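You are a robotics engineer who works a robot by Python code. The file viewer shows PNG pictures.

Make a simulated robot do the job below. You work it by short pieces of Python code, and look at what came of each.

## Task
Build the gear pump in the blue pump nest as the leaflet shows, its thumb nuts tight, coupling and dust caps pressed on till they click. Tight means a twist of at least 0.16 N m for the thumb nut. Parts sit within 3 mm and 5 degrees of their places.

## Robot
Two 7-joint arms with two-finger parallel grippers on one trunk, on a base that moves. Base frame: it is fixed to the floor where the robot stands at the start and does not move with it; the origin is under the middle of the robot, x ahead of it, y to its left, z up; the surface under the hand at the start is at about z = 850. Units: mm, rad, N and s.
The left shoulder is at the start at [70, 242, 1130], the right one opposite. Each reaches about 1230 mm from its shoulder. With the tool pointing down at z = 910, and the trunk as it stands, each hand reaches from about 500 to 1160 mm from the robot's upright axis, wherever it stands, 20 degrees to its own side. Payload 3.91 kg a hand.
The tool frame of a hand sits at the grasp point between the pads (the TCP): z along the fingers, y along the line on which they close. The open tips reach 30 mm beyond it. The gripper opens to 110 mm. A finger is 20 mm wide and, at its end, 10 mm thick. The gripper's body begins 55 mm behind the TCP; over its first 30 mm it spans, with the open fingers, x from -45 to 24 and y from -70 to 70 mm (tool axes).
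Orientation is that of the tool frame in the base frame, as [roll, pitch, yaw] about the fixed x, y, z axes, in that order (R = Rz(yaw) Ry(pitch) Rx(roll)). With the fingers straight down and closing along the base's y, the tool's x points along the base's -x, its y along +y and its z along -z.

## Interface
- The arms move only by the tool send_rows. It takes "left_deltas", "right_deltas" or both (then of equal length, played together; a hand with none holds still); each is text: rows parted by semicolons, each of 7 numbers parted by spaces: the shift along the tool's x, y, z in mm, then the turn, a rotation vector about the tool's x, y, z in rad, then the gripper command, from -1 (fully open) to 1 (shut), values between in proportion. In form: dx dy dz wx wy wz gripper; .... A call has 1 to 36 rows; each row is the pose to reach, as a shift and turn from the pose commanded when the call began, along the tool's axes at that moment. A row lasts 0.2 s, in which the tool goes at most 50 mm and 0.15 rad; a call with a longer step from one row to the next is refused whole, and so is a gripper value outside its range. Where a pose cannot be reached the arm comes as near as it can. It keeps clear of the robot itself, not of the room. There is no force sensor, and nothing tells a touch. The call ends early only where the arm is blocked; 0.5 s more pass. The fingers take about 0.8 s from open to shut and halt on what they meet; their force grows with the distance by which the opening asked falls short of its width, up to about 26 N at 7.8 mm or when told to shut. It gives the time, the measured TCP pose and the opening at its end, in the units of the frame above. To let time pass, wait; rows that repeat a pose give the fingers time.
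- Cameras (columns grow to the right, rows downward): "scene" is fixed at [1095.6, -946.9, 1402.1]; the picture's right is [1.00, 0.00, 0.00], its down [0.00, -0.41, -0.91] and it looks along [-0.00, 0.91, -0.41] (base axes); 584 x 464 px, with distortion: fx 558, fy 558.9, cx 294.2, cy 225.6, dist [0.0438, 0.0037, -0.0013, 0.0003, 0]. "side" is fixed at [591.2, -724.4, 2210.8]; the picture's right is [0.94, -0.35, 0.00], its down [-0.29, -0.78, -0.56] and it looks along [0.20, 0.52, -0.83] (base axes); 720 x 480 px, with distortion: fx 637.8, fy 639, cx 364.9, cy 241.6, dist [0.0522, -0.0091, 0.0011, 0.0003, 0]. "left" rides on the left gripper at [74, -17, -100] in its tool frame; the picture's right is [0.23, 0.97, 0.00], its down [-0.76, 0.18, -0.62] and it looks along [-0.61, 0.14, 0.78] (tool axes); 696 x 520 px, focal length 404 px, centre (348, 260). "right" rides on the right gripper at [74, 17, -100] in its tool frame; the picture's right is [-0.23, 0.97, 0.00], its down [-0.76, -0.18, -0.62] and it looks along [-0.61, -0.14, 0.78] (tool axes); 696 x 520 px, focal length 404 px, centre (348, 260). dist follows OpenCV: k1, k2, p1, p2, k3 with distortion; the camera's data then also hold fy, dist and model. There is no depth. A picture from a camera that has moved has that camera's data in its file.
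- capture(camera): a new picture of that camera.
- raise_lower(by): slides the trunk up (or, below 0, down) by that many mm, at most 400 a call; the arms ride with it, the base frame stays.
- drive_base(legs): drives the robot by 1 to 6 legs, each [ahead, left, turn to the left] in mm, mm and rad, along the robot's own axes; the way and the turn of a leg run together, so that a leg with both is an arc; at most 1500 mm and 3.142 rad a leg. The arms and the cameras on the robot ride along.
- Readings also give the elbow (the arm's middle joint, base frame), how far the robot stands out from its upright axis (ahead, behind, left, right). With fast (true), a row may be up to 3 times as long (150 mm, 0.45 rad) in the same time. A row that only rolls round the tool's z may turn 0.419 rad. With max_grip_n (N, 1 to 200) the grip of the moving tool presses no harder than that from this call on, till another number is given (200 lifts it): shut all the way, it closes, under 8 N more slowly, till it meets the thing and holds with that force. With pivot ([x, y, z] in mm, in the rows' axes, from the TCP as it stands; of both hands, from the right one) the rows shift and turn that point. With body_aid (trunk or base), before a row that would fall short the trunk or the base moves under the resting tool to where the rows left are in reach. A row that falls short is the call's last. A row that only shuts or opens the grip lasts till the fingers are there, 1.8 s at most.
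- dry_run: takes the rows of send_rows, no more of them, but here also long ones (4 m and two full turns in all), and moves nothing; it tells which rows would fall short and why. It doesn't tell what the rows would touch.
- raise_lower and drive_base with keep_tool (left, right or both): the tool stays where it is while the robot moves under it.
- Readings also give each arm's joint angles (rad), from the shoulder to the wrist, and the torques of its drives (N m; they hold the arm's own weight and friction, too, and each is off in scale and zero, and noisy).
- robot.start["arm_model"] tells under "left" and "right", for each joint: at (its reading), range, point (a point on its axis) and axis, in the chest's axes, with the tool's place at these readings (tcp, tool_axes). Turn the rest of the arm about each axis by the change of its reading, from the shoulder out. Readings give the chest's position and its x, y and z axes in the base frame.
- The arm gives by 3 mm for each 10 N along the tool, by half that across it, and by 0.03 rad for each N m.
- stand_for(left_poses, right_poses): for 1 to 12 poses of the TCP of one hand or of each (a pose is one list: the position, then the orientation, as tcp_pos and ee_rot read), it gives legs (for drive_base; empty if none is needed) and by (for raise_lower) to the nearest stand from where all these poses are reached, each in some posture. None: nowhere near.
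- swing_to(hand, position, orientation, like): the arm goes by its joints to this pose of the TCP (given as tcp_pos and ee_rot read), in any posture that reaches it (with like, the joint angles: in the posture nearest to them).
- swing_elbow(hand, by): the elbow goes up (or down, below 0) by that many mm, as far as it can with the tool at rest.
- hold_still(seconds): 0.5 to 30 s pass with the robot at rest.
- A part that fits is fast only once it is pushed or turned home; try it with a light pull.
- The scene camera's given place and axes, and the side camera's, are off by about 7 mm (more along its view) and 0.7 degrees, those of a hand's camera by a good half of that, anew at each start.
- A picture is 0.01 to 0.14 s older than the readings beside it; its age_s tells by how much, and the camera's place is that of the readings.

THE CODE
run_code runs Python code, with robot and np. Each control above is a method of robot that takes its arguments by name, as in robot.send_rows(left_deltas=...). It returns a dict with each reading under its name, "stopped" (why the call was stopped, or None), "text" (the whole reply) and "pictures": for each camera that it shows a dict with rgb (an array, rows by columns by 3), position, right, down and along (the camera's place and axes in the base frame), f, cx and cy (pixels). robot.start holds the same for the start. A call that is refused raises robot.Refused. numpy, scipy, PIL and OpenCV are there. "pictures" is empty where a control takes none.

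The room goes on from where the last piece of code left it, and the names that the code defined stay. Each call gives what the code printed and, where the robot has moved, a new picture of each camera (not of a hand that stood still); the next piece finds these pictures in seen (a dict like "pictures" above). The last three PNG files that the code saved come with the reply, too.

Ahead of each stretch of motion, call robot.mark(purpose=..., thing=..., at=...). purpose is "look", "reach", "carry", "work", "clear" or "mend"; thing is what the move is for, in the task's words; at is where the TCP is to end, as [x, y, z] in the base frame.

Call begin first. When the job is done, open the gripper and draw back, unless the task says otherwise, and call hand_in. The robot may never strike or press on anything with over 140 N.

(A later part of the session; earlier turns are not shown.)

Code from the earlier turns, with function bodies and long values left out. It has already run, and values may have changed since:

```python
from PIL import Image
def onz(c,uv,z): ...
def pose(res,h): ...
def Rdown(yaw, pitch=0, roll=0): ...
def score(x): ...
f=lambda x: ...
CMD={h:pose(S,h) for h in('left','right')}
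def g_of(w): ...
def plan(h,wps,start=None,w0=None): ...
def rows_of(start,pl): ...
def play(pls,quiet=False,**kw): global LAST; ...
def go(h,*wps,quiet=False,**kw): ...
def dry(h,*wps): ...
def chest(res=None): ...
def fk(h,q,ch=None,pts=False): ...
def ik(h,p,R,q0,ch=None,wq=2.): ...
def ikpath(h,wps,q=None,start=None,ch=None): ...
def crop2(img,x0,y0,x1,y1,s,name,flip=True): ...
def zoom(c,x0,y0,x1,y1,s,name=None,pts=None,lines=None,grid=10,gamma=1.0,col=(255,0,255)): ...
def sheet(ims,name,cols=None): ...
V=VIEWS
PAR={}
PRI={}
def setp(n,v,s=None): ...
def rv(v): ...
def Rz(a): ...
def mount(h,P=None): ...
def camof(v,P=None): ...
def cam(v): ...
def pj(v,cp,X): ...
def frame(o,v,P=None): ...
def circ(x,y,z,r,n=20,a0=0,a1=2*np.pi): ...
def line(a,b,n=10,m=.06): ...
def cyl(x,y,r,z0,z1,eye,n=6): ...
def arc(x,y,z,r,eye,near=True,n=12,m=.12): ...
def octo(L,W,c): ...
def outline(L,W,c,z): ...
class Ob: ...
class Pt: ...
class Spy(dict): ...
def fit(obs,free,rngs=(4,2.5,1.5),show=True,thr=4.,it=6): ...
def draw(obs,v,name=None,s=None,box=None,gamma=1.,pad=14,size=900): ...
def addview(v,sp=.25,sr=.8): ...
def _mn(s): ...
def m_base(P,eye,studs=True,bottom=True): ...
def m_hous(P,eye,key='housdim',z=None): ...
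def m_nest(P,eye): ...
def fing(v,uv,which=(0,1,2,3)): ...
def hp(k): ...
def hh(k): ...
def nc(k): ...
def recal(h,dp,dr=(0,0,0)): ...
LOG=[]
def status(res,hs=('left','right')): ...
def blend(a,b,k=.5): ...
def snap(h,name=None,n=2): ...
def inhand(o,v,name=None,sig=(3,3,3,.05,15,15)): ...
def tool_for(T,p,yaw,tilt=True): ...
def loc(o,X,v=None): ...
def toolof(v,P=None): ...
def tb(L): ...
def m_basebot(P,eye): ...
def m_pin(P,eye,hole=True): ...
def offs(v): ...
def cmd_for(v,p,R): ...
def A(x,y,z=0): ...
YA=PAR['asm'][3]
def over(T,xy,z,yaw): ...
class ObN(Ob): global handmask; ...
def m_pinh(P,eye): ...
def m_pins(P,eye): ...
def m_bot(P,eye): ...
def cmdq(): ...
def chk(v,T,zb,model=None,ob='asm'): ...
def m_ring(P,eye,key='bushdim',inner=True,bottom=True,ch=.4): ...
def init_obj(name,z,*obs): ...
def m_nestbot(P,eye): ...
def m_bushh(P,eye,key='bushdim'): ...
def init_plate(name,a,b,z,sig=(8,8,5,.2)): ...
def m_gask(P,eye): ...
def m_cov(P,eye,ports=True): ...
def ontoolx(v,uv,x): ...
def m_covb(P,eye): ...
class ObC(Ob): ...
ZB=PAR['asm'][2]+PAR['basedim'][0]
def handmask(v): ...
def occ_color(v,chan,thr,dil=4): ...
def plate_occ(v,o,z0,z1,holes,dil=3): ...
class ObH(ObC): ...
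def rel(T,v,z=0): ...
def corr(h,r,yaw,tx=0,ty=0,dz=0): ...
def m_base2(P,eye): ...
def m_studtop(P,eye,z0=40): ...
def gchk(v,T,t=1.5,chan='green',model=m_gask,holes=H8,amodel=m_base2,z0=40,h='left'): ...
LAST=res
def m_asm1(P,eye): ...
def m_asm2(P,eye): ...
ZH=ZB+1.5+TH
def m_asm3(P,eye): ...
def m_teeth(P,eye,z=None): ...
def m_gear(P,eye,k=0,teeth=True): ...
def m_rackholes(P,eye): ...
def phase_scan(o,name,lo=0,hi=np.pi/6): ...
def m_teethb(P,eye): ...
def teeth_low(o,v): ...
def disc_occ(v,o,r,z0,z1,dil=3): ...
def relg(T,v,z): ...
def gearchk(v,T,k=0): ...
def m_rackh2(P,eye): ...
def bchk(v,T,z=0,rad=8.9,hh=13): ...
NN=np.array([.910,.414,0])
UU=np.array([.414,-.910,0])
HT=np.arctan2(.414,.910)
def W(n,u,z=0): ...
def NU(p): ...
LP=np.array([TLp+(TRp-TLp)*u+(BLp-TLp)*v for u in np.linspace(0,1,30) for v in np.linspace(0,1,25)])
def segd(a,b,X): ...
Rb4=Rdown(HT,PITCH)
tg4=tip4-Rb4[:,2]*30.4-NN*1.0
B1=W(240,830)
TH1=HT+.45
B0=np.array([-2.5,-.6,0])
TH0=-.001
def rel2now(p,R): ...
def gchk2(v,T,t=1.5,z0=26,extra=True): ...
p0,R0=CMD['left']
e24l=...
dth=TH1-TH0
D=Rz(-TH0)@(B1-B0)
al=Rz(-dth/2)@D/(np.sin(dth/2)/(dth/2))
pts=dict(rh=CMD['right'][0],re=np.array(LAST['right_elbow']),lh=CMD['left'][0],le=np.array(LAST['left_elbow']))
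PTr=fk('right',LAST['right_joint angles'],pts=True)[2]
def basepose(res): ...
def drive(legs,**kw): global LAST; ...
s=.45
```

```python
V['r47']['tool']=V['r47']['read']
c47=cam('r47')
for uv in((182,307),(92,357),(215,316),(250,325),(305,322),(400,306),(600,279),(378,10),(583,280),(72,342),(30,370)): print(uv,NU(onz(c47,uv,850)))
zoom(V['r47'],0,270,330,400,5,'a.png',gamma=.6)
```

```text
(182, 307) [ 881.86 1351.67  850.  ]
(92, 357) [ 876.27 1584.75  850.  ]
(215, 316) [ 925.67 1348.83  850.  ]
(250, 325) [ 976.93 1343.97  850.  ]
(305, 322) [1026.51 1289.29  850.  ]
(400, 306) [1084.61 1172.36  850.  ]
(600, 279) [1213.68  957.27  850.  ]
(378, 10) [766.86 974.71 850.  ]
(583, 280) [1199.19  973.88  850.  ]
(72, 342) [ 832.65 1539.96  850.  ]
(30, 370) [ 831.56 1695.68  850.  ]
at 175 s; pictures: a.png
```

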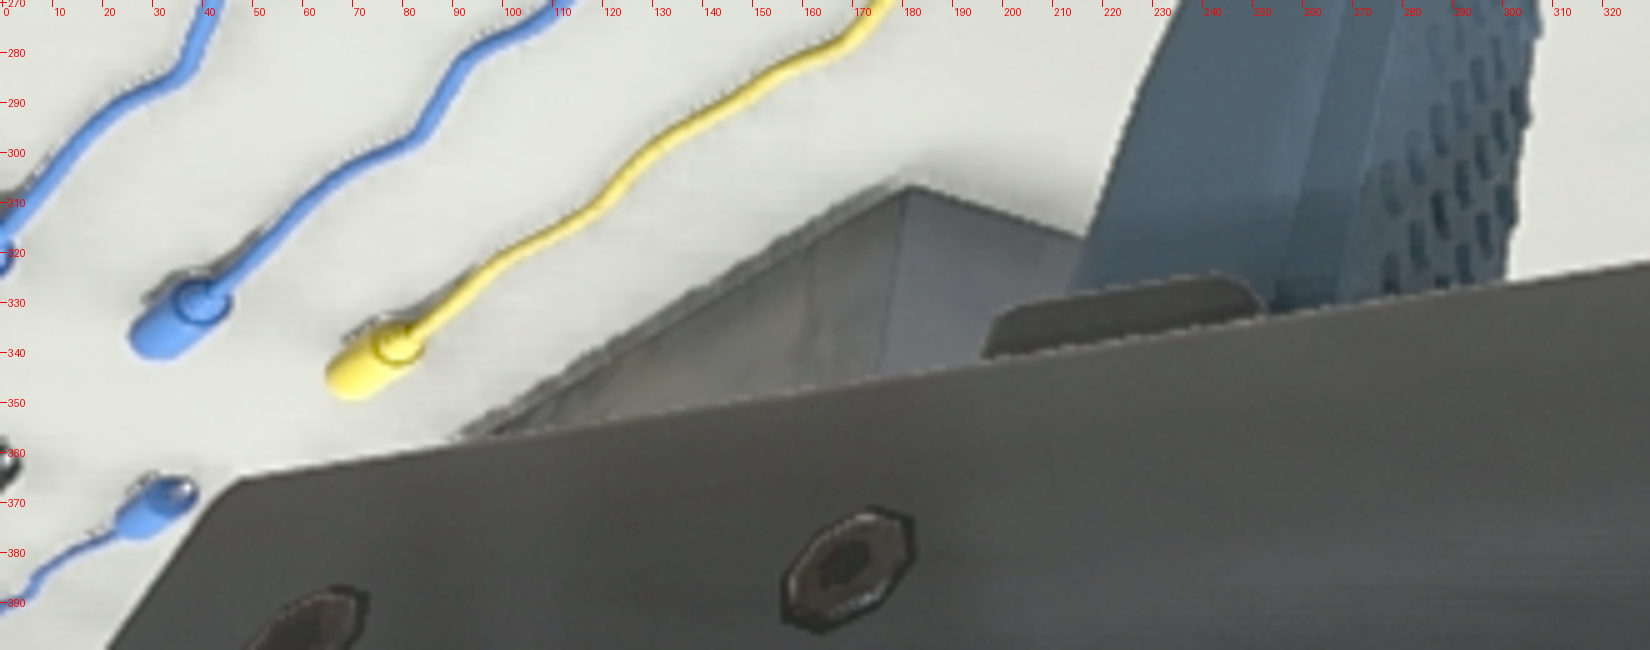

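```python
BOX=np.array([W(n,u,z) for n,u in [(n,1350) for n in np.arange(880,1250,15)]+[(880,u) for u in np.arange(1350,1700,15)] for z in np.arange(900,1300,20)])
bn,tn=basepose(LAST);qr=np.array(LAST['right_joint angles']);cp_,cR_=chest()
prel=Rz(-tn)@(pose(LAST,'right')[0]-bn);Rrel=Rz(-tn)@pose(LAST,'right')[1]
for n_,u_,dh in((240,830,.45),(240,760,.45),(240,720,.45),(260,720,.42),(260,690,.4),(280,720,.35)):
    B=W(n_,u_);th=HT+dh;M=Rz(th-tn);ch=(B+M@(cp_-bn)+[10*np.cos(th),10*np.sin(th),-8],M@cR_)
    p_s,R_s=B+Rz(th)@prel,Rz(th)@Rrel;q=qr.copy();cl=[];cb=[]
    for p,R,w in [(p_s,R_s,0)]+plan('right',[dict(p=tg4+UU*40-NN*25+[0,0,60],R=Rb4),dict(p=tg4)],start=(p_s,R_s)):
        q,e=ik('right',p,R,q,ch);PT=fk('right',q,ch,pts=True)[2];cl.append(segd(PT[3],PT[5],LP));cb.append(min(segd(PT[3],PT[5],BOX),segd(PT[1],PT[3],BOX)))
    print(n_,u_,dh,'start',NU(p_s).round(),'leaflet %.0f box %.0f'%(min(cl),min(cb)),'err %.1f'%e,q,'elbow',NU(PT[3]).round())
```

```text
240 830 0.45 start [1154. 1013.  999.] leaflet 80 box 30 err 0.0 [ 1.45  0.91 -1.49  1.57 -1.96  1.4  -2.01] elbow [ 916. 1225. 1073.]
240 760 0.45 start [1154.  943.  999.] leaflet 79 box 73 err 0.0 [ 1.45  1.02 -1.49  1.62 -1.94  1.38 -2.07] elbow [ 890. 1208. 1076.]
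240 720 0.45 start [1154.  903.  999.] leaflet 78 box 100 err 0.0 [ 1.44  1.08 -1.49  1.64 -1.93  1.36 -2.1 ] elbow [ 873. 1196. 1078.]
260 720 0.42 start [1169.  931.  999.] leaflet 79 box 85 err 0.0 [ 1.44  1.06 -1.49  1.67 -1.94  1.37 -2.08] elbow [ 885. 1205. 1077.]
260 690 0.4 start [1164.  919.  999.] leaflet 77 box 107 err 0.0 [ 1.44  1.07 -1.49  1.67 -1.94  1.36 -2.11] elbow [ 871. 1194. 1078.]
280 720 0.35 start [1172.  994.  999.] leaflet 79 box 73 err 0.0 [ 1.45  0.98 -1.49  1.69 -1.95  1.39 -2.06] elbow [ 895. 1211. 1074.]
at 175 s; pictures: none, as the robot has not moved
```

```python
B1=W(242,735);TH1=HT+.45
def arc_leg(b0,t0,b1,t1):
    d=t1-t0;v=Rz(-d/2)@Rz(-t0)@(b1-b0)/np.sinc(d/2/np.pi);return [v[0],v[1],d]
leg=arc_leg(bn,tn,B1,TH1);print(leg)
for s in np.linspace(0,1,5):
    t_=leg[2]*s;b=bn+Rz(tn+t_/2)@np.array([leg[0],leg[1],0])*s*np.sinc(t_/2/np.pi);print(NU(b).round(),NU(b+Rz(tn+t_)@prel).round())
res=drive([leg])
for h in CMD: CMD[h]=blend(CMD[h],pose(res,h),.85)
c=snap('right','r48',3)
print(NU(np.array(res['right_elbow'])),NU(pose(res,'right')[0]))
```

```text
[np.float64(152.01730795969573), np.float64(-371.354972589511), np.float64(0.4789586189425886)]
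[ 18. 406.   0.] [745. 991. 999.]
[ 59. 498.   0.] [850. 991. 999.]
[110. 584.   0.] [955. 979. 999.]
[171. 663.   0.] [1058.  955.  999.]
[242. 735.   0.] [1156.  918.  999.]
left t=178.4 pos [ 676.   243.1 1058.8] err [ 0.02 -2.2  -1.2 ] rot err mrad [-0.37  1.79  1.31] w 71.9 q [ 1.59  1.12 -1.33  1.89  1.65 -1.81 -0.36]
right t=178.4 pos [1436.6 -348.7  995.8] err [ 0.93 -0.84 -4.2 ] rot err mrad [ 0.54  4.71 -3.53] w 31.6 q [ 1.54  1.33 -1.42  1.87 -1.83  1.49 -2.15]
base [ 524.4 -566.8    0. ] 0.879 [242.55 732.89   0.  ]
[ 790.58 1310.95 1123.8 ] [1162.94  912.07  995.8 ]
at 178 s; pictures: scene, right, left, side
```

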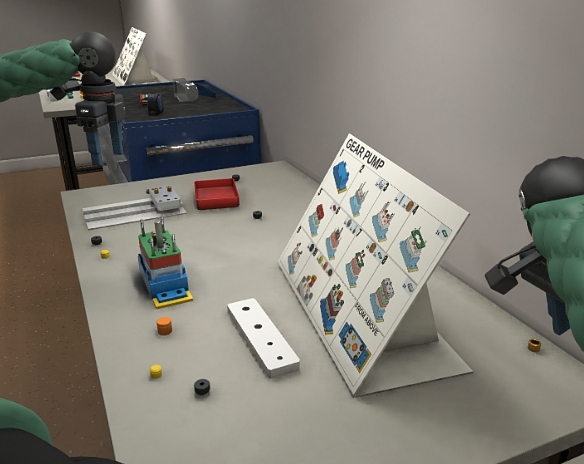

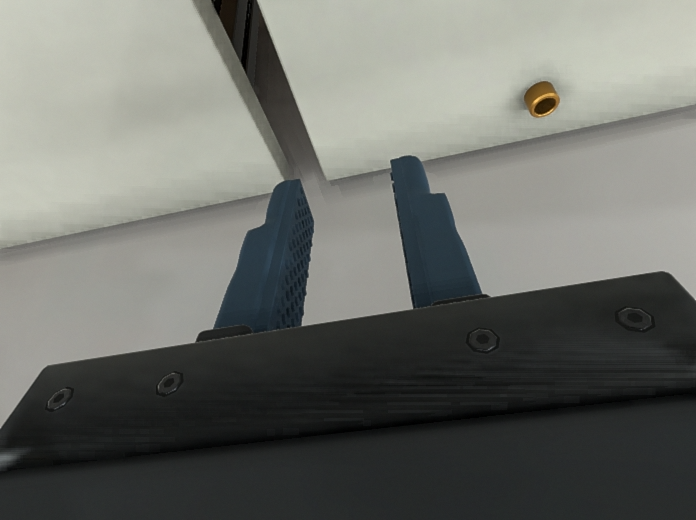

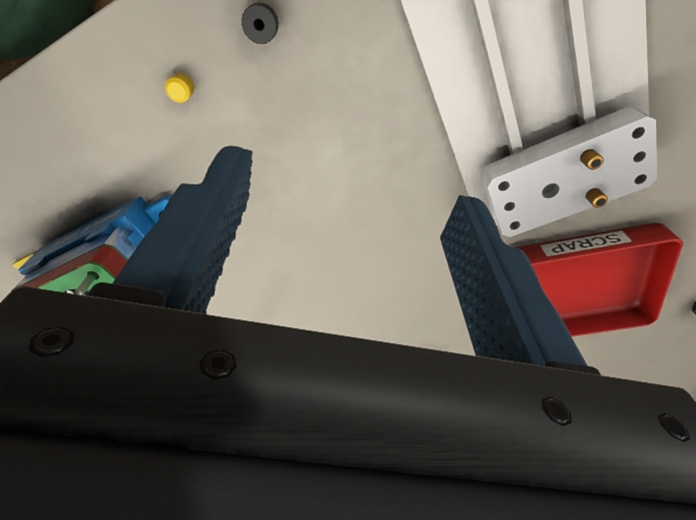

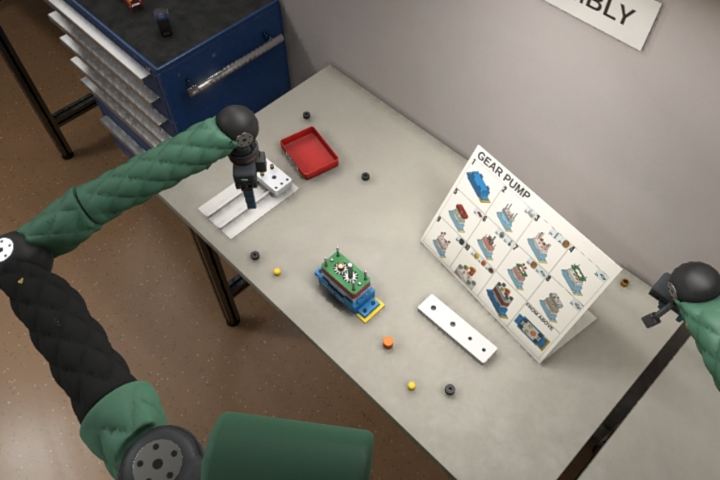

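```python
old4=PAR['bush4'].copy()
X=onz(cam('r48'),(546.5,105),863);print(X,old4)
setp('bush4r',[X[0],X[1],849.8,0],[8,8,1e-6,1e-6])
e48=[Ob('r48','bush4r',m_ring)];fit(e48,['bush4r'],rngs=(5,3,1.5))
print('table edge n',[NU(onz(cam('r48'),uv,849.8)).round() for uv in((329,181),(450,155),(690,106))])
b4=np.array([*PAR['bush4r'][:2],849.8]);tip4=b4+[0,0,5.8];tg4=tip4-Rb4[:,2]*30.4-NN*1.0;print(tg4,NU(tg4))
pre=tg4+[0,0,35]-NN*8
wps=[dict(p=tg4+UU*65-NN*30+[0,0,65],R=Rb4,w=32,v=30),dict(p=pre,v=20,hold=2)]
d=dry('right',*wps,dict(p=tg4))
assert 'every row' in d['text']
res=go('right',*wps)
c=snap('right','r49',3);snap('scene','scene49',2)
PT=fk('right',res['right_joint angles'],pts=True)[2];wr=pose(res,'right')[0]-pose(res,'right')[1][:,2]*190
print('elbow',NU(np.array(res['right_elbow'])),'clear',segd(np.array(res['right_elbow']),wr,LP))
e49=[Ob('r49','bush4r',m_ring)];draw(e49,'r49','a.png',box=(290,100,410,240))
```

```text
[1464.94 -206.17  863.  ] [1467.35 -207.09  849.8     0.  ]
bush4r [1465.835, -206.97, 849.8, 0.0] +- [0.11, 0.12, 0.0, 0.0]
r48/bush4r n48 0.12
table edge n [array([1289.,  944.,  850.]), array([1287.,  851.,  850.]), array([1288.,  688.,  850.])]
[1455.46 -211.69  884.17] [1236.83  795.2   884.17]
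every row is in reach
right t=181.2 pos [1448.6 -215.2  918.9] err [ 0.42 -0.2  -0.27] rot err mrad [ 1.37  2.89 -1.48] w 31.6 q [ 1.5   1.09 -1.49  1.68 -1.91  1.4  -2.08]
elbow [ 871.86 1211.73 1100.  ] clear 70.44839785518076
at 181 s; pictures: scene, right, side, a.png
```

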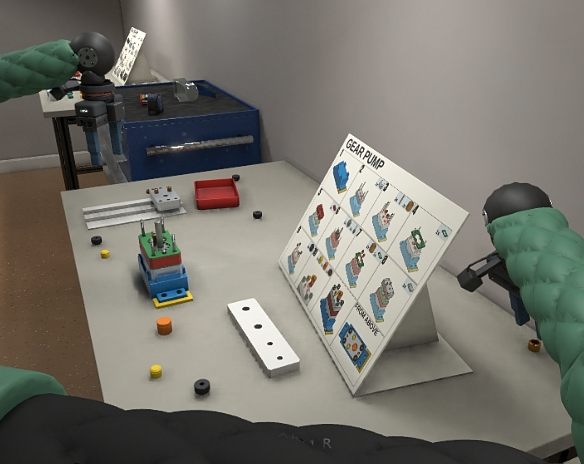

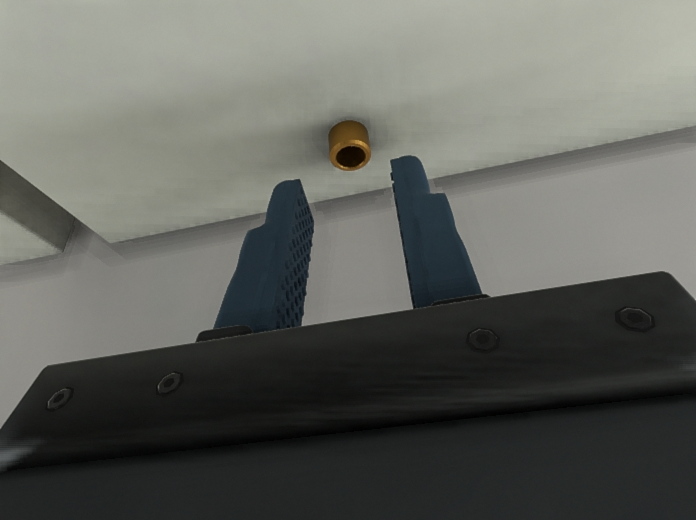

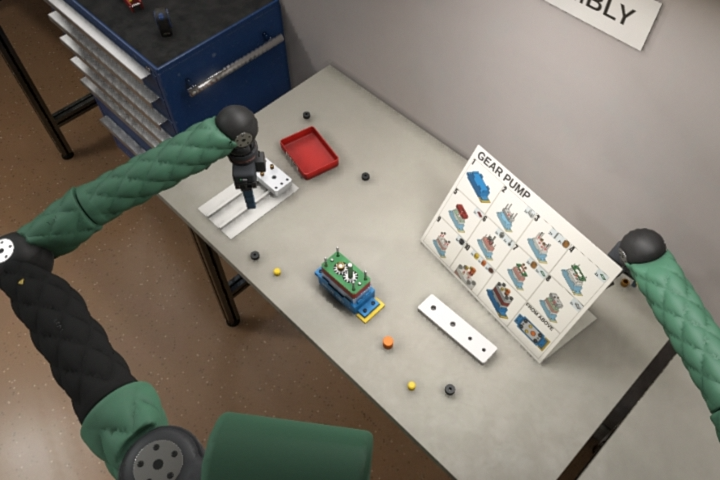

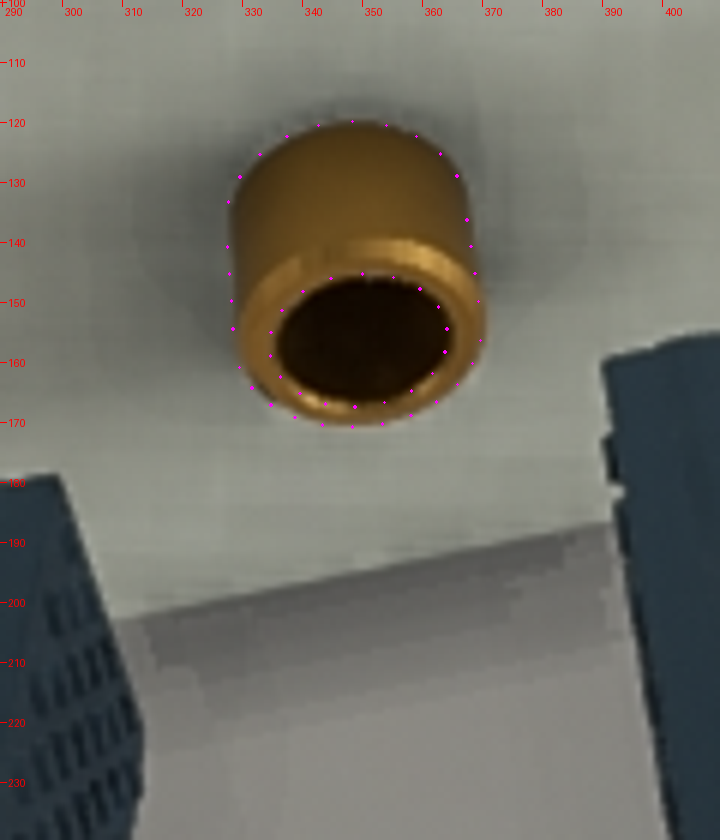

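```python
import inspect
robot.mark(purpose="reach",thing="bush",at=[float(x) for x in tg4])
print(np.round(CMD['right'][1]-Rb4,3).max())
res=go('right',dict(p=tg4,R=Rb4,v=12,hold=1))
res=go('right',dict(w=0,hold=1))
cmdq()
c=snap('right','r50',3)
print(LAST['right_grip_width'])
Image.fromarray(c['rgb']).save('r50.png')
```

```text
0.0
right t=182.5 pos [1455.1 -211.2  885.3] err [-0.36  0.49  1.13] rot err mrad [ 1.37  2.89 -1.48] w 31.6 q [ 1.46  1.08 -1.5   1.65 -1.93  1.36 -2.08]
right t=183.3 pos [1455.1 -211.5  885.7] err [-0.36  0.19  1.53] rot err mrad [ 1.12 -3.81 -1.57] w 17.1 q [ 1.46  1.08 -1.5   1.66 -1.94  1.36 -2.07]
torques [39.75  4.38 23.24  1.82 -0.19  0.3   0.15] [37.76  4.75 21.83  1.67  0.05  0.43  0.18]
17.1
at 183 s; pictures: scene, right, side, r50.png
```

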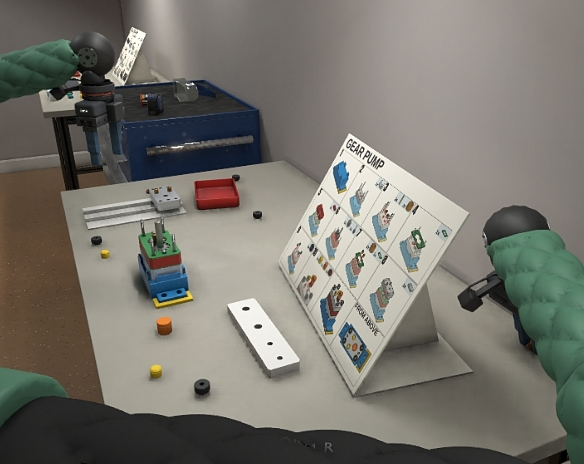

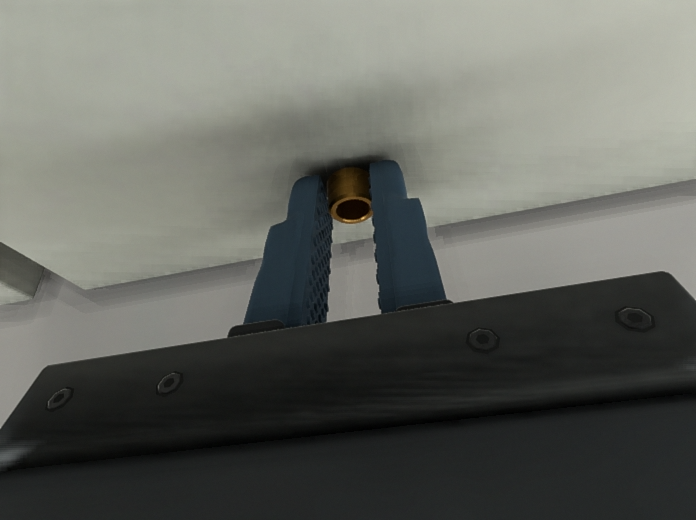

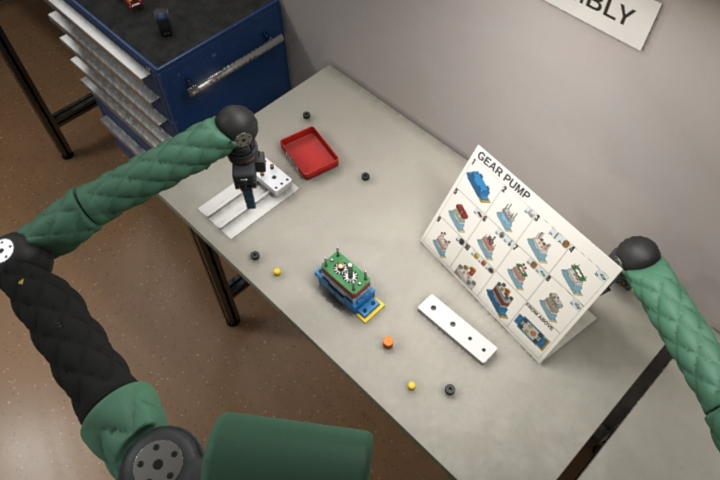

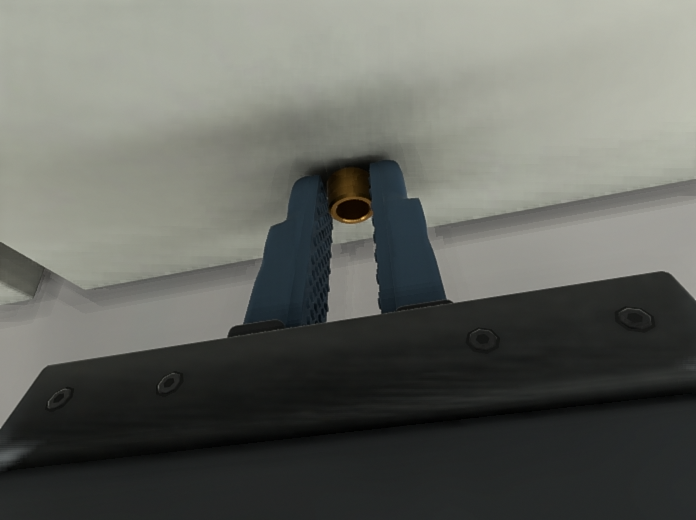

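```python
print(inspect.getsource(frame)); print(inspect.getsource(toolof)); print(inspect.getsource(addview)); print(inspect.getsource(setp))
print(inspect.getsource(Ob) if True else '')
print(PRI['bush4r'])
setp('bush4g',PAR['bush4r'].copy(),(3,3,.3,1e-4))
e=[ObN('r50','bush4g',m_bushh)]
fit(e,['bush4g'],rngs=(5,2.5,1.5))
draw(e,'r50','a.png',s=10)
inhand('bush4g','r50',name='T:bush4');print(PAR['bush4g'],PAR['T:bush4'])
print({k:PAR[k] for k in PAR if k.startswith('T:')})
```

```text
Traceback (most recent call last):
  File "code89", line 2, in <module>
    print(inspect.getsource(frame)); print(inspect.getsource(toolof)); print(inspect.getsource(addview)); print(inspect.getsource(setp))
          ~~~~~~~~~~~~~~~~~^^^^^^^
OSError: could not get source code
at 183 s; pictures: none, as the robot has not moved
```

```python
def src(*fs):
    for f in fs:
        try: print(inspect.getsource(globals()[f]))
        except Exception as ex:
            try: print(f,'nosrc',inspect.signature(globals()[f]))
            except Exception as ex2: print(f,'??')
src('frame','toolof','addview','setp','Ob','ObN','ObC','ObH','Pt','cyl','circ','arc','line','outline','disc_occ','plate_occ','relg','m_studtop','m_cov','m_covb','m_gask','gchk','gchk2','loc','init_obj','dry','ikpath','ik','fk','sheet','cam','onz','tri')
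print(PRI['bush4r'])
setp('bush4g',PAR['bush4r'].copy(),(3,3,.3,1e-4))
e=[ObN('r50','bush4g',m_bushh)]
fit(e,['bush4g'],rngs=(5,2.5,1.5))
draw(e,'r50','a.png',s=10)
inhand('bush4g','r50',name='T:bush4');print(PAR['bush4g'],PAR['T:bush4'])
print({k:PAR[k] for k in PAR if k.startswith('T:')})
```

```text
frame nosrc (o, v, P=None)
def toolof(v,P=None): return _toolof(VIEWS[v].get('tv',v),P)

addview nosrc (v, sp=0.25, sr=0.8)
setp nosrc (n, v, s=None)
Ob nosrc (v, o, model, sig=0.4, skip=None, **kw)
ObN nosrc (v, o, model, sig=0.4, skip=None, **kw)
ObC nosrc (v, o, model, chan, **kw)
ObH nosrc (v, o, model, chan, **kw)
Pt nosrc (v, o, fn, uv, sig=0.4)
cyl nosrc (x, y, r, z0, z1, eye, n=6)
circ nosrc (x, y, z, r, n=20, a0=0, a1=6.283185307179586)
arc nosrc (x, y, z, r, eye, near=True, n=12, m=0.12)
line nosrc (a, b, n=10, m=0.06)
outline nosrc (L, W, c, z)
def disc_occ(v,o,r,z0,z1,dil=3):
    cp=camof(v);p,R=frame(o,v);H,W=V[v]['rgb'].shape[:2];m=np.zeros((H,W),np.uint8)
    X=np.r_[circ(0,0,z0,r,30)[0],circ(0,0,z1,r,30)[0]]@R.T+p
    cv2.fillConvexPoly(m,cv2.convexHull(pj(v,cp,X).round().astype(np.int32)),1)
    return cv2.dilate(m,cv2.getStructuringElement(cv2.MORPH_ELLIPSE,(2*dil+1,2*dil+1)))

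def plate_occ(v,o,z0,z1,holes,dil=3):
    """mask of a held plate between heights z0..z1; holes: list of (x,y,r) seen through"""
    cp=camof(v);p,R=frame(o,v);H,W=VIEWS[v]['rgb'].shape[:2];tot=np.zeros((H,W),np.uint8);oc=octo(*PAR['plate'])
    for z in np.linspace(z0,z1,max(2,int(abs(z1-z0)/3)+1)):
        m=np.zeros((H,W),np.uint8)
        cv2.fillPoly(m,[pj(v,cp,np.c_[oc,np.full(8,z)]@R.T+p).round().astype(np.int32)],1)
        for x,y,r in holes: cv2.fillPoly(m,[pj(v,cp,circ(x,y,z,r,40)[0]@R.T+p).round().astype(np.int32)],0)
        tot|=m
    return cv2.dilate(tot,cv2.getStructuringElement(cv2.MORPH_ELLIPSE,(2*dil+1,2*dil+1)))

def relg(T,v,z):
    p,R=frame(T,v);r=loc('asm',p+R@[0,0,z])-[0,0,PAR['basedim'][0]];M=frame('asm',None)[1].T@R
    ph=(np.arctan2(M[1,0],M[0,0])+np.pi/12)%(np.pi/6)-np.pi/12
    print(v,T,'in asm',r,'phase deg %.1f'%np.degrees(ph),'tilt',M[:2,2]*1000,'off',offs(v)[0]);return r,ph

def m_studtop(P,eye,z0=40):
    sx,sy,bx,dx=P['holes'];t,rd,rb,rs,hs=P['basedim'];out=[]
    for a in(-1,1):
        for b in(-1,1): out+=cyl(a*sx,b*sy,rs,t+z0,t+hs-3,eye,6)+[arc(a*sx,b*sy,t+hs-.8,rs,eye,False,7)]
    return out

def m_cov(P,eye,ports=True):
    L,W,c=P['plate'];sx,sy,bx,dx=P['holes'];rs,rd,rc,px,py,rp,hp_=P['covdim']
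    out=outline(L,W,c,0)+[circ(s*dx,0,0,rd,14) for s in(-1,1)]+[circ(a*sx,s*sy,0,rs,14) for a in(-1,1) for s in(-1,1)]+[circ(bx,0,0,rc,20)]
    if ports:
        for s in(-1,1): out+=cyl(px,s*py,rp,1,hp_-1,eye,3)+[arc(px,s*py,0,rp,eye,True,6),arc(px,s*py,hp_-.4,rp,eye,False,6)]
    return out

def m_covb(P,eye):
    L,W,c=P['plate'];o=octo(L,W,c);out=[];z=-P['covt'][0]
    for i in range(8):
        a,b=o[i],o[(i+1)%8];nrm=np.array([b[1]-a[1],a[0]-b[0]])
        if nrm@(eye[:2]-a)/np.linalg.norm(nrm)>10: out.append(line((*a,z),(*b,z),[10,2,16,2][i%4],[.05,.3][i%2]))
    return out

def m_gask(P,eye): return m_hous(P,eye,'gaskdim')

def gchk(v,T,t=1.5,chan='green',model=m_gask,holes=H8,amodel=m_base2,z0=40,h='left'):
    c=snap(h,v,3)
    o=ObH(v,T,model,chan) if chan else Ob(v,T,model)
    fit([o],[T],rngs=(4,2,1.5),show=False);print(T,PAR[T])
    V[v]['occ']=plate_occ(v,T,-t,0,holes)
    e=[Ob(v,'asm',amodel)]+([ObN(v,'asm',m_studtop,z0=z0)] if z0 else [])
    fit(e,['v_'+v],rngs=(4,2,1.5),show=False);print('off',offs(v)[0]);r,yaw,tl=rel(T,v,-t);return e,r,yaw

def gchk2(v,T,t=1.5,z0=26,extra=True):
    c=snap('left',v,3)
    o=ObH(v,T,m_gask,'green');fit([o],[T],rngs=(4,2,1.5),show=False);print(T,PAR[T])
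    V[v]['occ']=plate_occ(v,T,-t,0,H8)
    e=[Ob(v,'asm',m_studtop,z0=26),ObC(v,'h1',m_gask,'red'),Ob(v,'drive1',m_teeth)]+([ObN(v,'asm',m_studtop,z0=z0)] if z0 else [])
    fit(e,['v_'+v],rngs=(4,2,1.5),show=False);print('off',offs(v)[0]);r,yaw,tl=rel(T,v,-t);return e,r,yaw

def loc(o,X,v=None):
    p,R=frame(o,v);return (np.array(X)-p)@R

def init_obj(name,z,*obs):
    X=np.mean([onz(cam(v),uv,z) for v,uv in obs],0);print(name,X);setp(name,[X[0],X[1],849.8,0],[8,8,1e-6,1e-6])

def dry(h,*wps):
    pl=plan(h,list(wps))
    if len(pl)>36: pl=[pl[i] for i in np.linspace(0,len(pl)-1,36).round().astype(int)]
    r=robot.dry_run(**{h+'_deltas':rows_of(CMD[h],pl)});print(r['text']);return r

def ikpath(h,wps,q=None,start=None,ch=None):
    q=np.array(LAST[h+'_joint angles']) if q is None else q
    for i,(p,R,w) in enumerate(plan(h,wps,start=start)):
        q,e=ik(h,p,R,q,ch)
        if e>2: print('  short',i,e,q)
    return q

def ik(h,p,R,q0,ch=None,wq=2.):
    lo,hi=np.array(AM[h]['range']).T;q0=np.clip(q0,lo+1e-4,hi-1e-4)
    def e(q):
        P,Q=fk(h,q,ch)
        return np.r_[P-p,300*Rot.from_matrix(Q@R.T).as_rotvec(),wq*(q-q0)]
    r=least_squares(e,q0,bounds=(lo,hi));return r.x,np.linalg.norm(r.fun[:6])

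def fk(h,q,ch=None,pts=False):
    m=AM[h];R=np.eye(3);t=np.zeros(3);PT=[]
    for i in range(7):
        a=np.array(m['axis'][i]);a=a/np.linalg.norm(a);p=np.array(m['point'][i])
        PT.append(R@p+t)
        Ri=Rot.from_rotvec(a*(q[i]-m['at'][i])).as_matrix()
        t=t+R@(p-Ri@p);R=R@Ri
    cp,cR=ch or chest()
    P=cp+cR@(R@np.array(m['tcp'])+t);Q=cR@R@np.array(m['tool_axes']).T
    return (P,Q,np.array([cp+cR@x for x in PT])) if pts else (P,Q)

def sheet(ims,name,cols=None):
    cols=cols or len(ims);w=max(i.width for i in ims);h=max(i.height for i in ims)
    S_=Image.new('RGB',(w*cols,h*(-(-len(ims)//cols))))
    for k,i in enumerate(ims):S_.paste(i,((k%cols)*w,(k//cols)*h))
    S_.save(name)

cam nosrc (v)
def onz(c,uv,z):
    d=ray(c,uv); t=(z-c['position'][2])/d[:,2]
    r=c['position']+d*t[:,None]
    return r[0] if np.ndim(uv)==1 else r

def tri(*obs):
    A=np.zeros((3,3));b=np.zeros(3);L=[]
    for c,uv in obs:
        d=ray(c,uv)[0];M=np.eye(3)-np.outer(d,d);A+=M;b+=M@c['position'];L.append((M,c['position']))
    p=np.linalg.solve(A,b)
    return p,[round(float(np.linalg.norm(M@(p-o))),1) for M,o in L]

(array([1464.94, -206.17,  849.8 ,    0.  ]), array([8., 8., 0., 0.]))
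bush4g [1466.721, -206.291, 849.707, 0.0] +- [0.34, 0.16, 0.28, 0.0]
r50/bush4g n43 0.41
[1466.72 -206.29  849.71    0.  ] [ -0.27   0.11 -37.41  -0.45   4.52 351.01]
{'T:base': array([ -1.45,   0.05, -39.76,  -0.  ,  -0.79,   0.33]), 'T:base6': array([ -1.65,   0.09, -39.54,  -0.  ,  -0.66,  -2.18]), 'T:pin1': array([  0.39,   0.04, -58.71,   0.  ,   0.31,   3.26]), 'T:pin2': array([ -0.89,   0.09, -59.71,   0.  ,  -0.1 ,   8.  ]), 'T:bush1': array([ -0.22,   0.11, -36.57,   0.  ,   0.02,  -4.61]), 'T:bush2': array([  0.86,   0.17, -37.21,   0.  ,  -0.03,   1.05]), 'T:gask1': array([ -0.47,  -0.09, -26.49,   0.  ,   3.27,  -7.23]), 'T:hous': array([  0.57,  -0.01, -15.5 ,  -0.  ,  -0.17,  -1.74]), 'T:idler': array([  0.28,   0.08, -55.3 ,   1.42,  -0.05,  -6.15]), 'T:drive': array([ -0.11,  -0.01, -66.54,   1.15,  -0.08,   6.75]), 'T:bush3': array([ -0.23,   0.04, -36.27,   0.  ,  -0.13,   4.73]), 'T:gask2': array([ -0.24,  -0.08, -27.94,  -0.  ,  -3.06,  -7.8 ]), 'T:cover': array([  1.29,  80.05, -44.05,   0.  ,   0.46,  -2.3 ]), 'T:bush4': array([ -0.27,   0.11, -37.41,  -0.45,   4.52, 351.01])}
at 183 s; pictures: a.png
```

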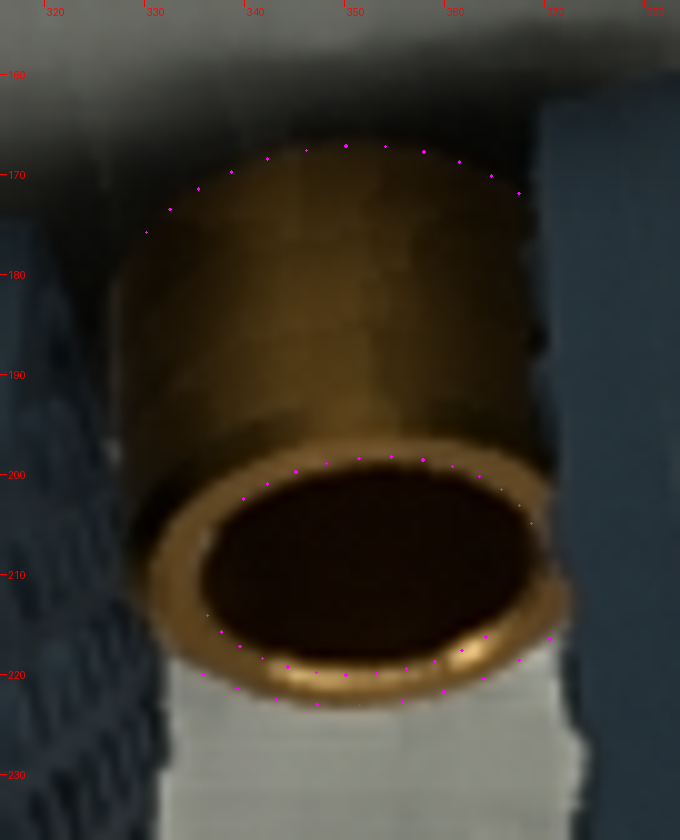

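```python
PAR['bush4g'][3]=HT
inhand('bush4g','r50',name='T:bush4');print(PAR['T:bush4'])
for l in LOG[-14:]:
    print([np.round(x,2) if isinstance(x,(np.ndarray,float)) else x for x in l[:5]])
print(NU(tg4),NU(pre),NU(basepose(LAST)[0]))
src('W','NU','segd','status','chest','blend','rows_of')
print(LP)
print(LAST['text'])
```

```text
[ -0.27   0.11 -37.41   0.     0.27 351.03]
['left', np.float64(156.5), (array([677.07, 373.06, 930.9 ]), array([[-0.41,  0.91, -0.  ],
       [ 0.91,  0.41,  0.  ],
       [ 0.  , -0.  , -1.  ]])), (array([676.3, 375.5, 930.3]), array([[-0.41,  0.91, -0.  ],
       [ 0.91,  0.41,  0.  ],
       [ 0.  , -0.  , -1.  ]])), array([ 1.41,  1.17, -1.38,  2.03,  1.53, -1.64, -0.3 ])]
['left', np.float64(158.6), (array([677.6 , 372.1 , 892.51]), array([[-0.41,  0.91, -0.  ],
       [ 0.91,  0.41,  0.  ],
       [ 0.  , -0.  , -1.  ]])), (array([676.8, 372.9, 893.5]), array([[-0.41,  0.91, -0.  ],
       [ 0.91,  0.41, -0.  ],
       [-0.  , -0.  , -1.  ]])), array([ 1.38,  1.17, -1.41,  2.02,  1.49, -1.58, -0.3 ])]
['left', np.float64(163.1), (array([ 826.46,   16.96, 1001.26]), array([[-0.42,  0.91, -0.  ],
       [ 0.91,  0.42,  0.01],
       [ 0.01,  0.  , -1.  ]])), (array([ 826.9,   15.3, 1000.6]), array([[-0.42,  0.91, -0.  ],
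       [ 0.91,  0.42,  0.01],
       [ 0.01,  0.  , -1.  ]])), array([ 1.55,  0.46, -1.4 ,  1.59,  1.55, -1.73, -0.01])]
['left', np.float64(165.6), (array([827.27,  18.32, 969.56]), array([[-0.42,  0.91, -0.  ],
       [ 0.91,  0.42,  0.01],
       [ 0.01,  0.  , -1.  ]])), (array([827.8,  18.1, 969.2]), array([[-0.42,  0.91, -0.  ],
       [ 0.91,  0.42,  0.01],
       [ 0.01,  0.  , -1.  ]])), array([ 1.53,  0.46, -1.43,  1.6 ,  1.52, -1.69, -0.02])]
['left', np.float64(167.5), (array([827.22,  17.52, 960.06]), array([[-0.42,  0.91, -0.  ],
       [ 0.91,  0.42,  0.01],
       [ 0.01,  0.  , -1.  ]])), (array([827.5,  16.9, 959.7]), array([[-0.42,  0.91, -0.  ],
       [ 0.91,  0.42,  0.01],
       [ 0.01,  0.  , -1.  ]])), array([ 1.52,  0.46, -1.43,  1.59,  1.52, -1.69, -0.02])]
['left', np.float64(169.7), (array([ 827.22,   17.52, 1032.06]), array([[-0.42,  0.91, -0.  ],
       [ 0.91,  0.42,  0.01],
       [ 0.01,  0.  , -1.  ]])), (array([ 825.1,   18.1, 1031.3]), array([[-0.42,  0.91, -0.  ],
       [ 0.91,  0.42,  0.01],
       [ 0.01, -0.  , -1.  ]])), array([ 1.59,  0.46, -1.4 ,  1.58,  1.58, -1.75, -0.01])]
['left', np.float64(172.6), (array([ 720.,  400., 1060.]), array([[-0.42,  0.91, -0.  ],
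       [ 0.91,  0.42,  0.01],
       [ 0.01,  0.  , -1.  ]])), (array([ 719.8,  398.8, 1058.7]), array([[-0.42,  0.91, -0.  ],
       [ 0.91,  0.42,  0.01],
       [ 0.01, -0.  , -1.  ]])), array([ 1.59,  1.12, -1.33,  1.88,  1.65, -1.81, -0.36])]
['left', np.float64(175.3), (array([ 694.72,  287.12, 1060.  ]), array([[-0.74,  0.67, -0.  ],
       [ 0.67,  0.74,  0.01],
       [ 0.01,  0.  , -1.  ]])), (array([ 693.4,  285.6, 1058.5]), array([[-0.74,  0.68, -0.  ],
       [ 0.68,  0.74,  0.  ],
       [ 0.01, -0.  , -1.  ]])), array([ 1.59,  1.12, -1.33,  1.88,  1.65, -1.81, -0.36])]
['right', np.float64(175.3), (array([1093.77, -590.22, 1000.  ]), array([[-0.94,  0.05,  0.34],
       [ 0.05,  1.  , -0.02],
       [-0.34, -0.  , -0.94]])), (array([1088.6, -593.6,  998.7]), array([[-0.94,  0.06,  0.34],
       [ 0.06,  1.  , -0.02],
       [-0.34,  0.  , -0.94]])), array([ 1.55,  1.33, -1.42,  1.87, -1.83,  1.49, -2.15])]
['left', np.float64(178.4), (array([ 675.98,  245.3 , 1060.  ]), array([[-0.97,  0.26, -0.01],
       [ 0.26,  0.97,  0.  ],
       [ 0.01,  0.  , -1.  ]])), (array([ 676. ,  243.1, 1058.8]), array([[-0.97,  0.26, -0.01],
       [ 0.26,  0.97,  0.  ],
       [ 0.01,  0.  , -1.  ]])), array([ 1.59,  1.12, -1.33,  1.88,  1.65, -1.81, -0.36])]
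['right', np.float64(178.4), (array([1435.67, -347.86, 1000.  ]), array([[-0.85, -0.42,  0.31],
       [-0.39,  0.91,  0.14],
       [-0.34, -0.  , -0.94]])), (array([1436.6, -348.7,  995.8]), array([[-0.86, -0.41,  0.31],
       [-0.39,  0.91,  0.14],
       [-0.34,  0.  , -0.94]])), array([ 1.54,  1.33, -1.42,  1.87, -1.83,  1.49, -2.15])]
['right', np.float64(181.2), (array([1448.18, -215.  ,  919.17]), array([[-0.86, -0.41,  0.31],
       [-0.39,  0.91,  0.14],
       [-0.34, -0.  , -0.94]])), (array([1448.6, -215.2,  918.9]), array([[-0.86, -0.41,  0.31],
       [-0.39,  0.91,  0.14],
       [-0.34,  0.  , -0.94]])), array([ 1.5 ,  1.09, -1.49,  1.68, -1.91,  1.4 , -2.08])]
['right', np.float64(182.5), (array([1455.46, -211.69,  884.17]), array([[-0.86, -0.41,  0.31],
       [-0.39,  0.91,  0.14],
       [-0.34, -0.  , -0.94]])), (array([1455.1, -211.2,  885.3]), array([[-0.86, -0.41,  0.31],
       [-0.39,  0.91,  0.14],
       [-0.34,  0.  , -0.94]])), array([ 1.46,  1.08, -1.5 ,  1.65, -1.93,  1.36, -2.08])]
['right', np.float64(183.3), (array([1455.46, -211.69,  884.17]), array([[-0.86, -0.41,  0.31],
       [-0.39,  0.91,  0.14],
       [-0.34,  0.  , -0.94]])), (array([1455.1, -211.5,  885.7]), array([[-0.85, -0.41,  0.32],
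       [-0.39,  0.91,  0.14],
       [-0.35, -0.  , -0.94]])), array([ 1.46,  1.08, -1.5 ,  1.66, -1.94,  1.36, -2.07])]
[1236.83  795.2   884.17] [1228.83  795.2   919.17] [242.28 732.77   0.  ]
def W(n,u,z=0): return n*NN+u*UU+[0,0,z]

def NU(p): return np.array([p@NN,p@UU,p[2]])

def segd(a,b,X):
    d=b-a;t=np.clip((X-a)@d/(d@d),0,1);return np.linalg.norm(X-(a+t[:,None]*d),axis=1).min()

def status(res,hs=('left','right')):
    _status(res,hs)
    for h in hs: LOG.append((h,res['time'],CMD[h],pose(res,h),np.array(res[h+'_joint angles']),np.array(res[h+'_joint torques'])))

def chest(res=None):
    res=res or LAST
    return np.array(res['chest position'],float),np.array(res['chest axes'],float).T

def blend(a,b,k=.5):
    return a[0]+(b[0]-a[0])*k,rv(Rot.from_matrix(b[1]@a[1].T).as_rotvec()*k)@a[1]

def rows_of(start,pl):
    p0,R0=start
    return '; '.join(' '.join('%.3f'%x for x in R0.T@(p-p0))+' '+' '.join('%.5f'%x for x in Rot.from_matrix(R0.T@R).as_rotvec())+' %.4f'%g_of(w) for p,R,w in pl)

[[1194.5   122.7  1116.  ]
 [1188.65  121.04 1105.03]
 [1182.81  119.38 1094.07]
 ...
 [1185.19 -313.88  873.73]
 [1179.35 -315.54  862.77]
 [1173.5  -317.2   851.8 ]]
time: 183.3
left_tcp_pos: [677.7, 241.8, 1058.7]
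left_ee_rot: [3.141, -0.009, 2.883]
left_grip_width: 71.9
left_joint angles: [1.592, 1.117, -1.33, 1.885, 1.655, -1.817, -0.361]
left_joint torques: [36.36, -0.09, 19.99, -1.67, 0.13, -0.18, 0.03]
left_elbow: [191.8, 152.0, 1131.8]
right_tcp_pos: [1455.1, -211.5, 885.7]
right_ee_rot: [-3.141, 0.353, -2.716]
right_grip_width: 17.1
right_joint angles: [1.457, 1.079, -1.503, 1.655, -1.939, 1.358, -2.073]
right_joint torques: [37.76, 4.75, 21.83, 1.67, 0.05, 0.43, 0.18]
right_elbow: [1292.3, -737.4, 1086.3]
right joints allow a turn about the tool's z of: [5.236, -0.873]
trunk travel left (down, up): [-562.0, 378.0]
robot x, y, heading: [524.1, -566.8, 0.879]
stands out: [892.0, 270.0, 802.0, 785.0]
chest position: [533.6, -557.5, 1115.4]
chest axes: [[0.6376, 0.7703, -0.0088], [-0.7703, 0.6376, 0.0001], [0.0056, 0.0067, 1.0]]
at 183 s; pictures: none, as the robot has not moved
```

```python
pD,RD=tool_for('T:bush4',A(15.3,0)*[1,1,0]+[0,0,ZB+23.3],YA)
print(pD,A(15.3,0))
robot.mark(purpose="carry",thing="bush",at=[float(x) for x in pD])
res=go('right',dict(p=tg4+[0,0,12]-2*NN,v=14),dict(p=pre,v=22),dict(p=tg4+65*UU-30*NN+[0,0,65],v=36),dict(p=[1435.67,-347.86,1000.],v=42))
print(LAST['right_grip_width'])
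```

```text
[828.03  14.75 965.84] [833.36   3.32 883.76]
right t=185.4 pos [1435.1 -349.7  998.8] err [-0.57 -1.84 -1.2 ] rot err mrad [ 1.72 -2.44 -1.16] w 17.1 q [ 1.54  1.33 -1.41  1.87 -1.83  1.5  -2.15]
17.1
at 185 s; pictures: scene, right, side
```

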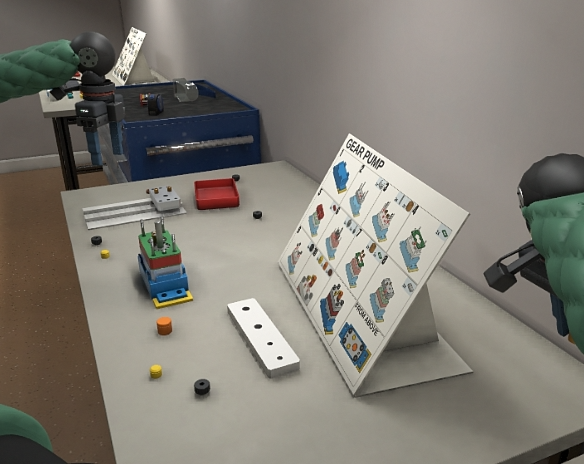

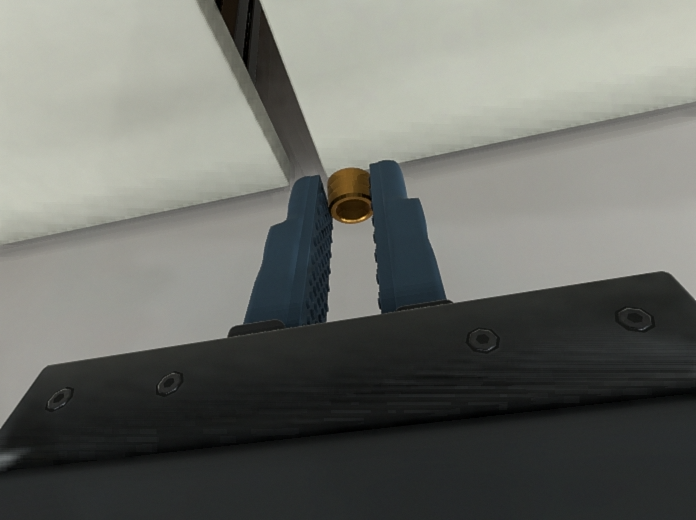

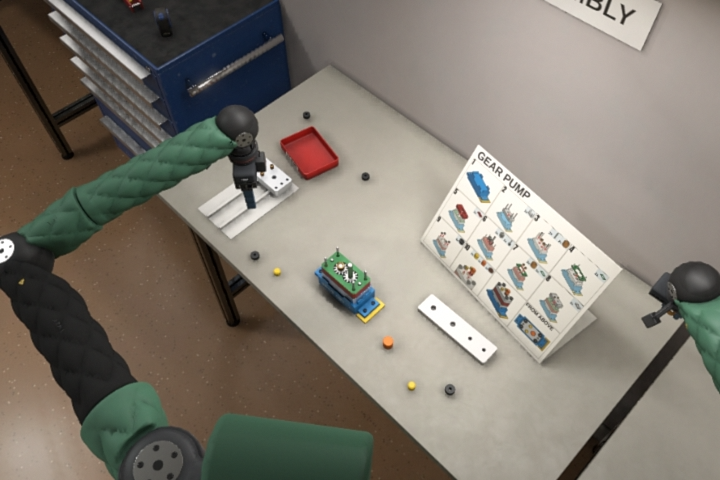

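```python
c=snap('right','r51',3)
b0,t0=basepose(LAST);bm,tm=np.array([184.6,-362.7,0]),0.398
print(B0,TH0)
legs=[arc_leg(b0,t0,bm,tm),arc_leg(bm,tm,np.array([B0[0],B0[1],0]),TH0)];print(legs)
res=drive(legs)
print(res['stopped'])
for h in CMD: print(h,CMD[h][0],pose(res,h)[0])
```

```text
[-2.5 -0.6  0. ] -0.001
[[np.float64(-152.49888324817564), np.float64(369.70290803217205), -0.481], [np.float64(-112.76678335434936), np.float64(394.4971953987167), -0.399]]
left t=190.2 pos [ 722.1  402.  1059.3] err [ 1.82 -2.46  0.32] rot err mrad [ 0.17  0.21 -1.8 ] w 71.9 q [ 1.59  1.11 -1.33  1.88  1.65 -1.82 -0.36]
right t=190.2 pos [ 750.1 -561.1  999.2] err [-1.36 -3.4  -0.8 ] rot err mrad [ 0.94 -1.49 -2.01] w 17.1 q [ 1.54  1.33 -1.41  1.87 -1.83  1.5  -2.15]
base [0.3 3.2 0. ] 0.002 [ 1.6  -2.79  0.  ]
None
left [ 720.28  404.46 1058.98] [ 722.1  402.  1059.3]
right [ 751.46 -557.7  1000.  ] [ 750.1 -561.1  999.2]
at 190 s; pictures: scene, right, left, side
```

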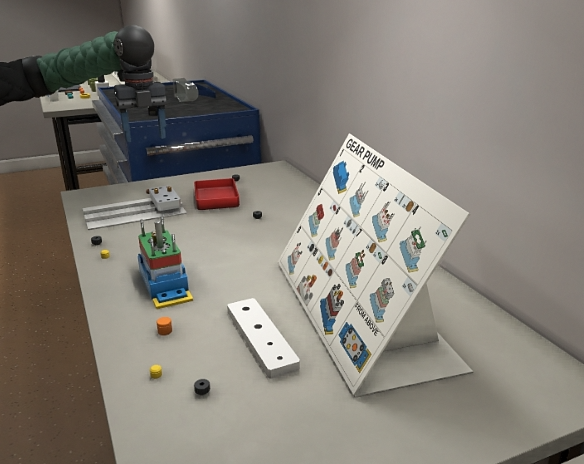

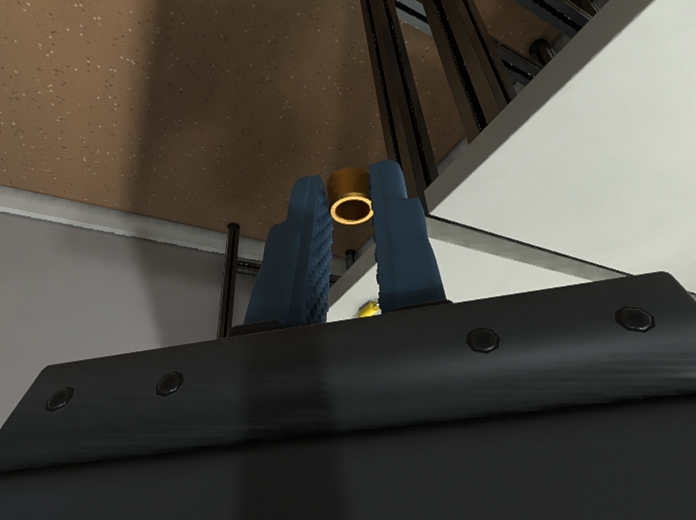

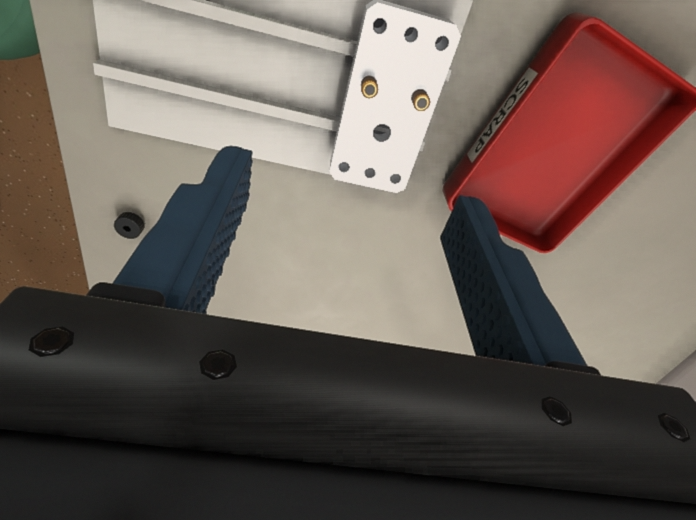

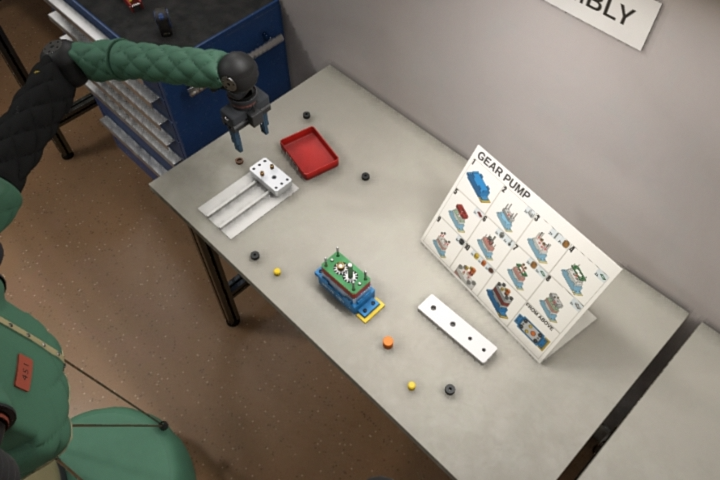

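```python
for h in CMD: CMD[h]=blend(CMD[h],pose(res,h),.75)
c=snap('left','l26',3)
pH,RH=tool_for('T:bush4',A(15.3,0)*[1,1,0]+[0,0,ZB+76+9],YA)
print(pH)
wp=[dict(p=pH+[-8,-70,18],R=RH,v=45),dict(p=pH+[0,-10,10],v=30),dict(p=pH,v=14,hold=2)]
dry('right',*wp)
q=ikpath('right',wp);print(q)
P_,Q_,PT=fk('right',q,pts=True);print(PT.round(0))
q2,e=ik('right',pD,RD,q);print(q2,e)
```

```text
[ 828.03   14.75 1027.54]
every row is in reach
[ 1.6   0.32 -1.44  1.54 -1.81  1.96 -0.85]
[[  72. -158. 1117.]
 [  73. -245. 1116.]
 [ 227. -295. 1120.]
 [ 598. -378. 1135.]
 [ 686. -242. 1158.]
 [ 801.   74. 1206.]
 [ 809.   57. 1154.]]
[ 1.54  0.33 -1.48  1.55 -1.86  1.9  -0.83] 0.0012276293672687925
at 190 s; pictures: scene, side
```

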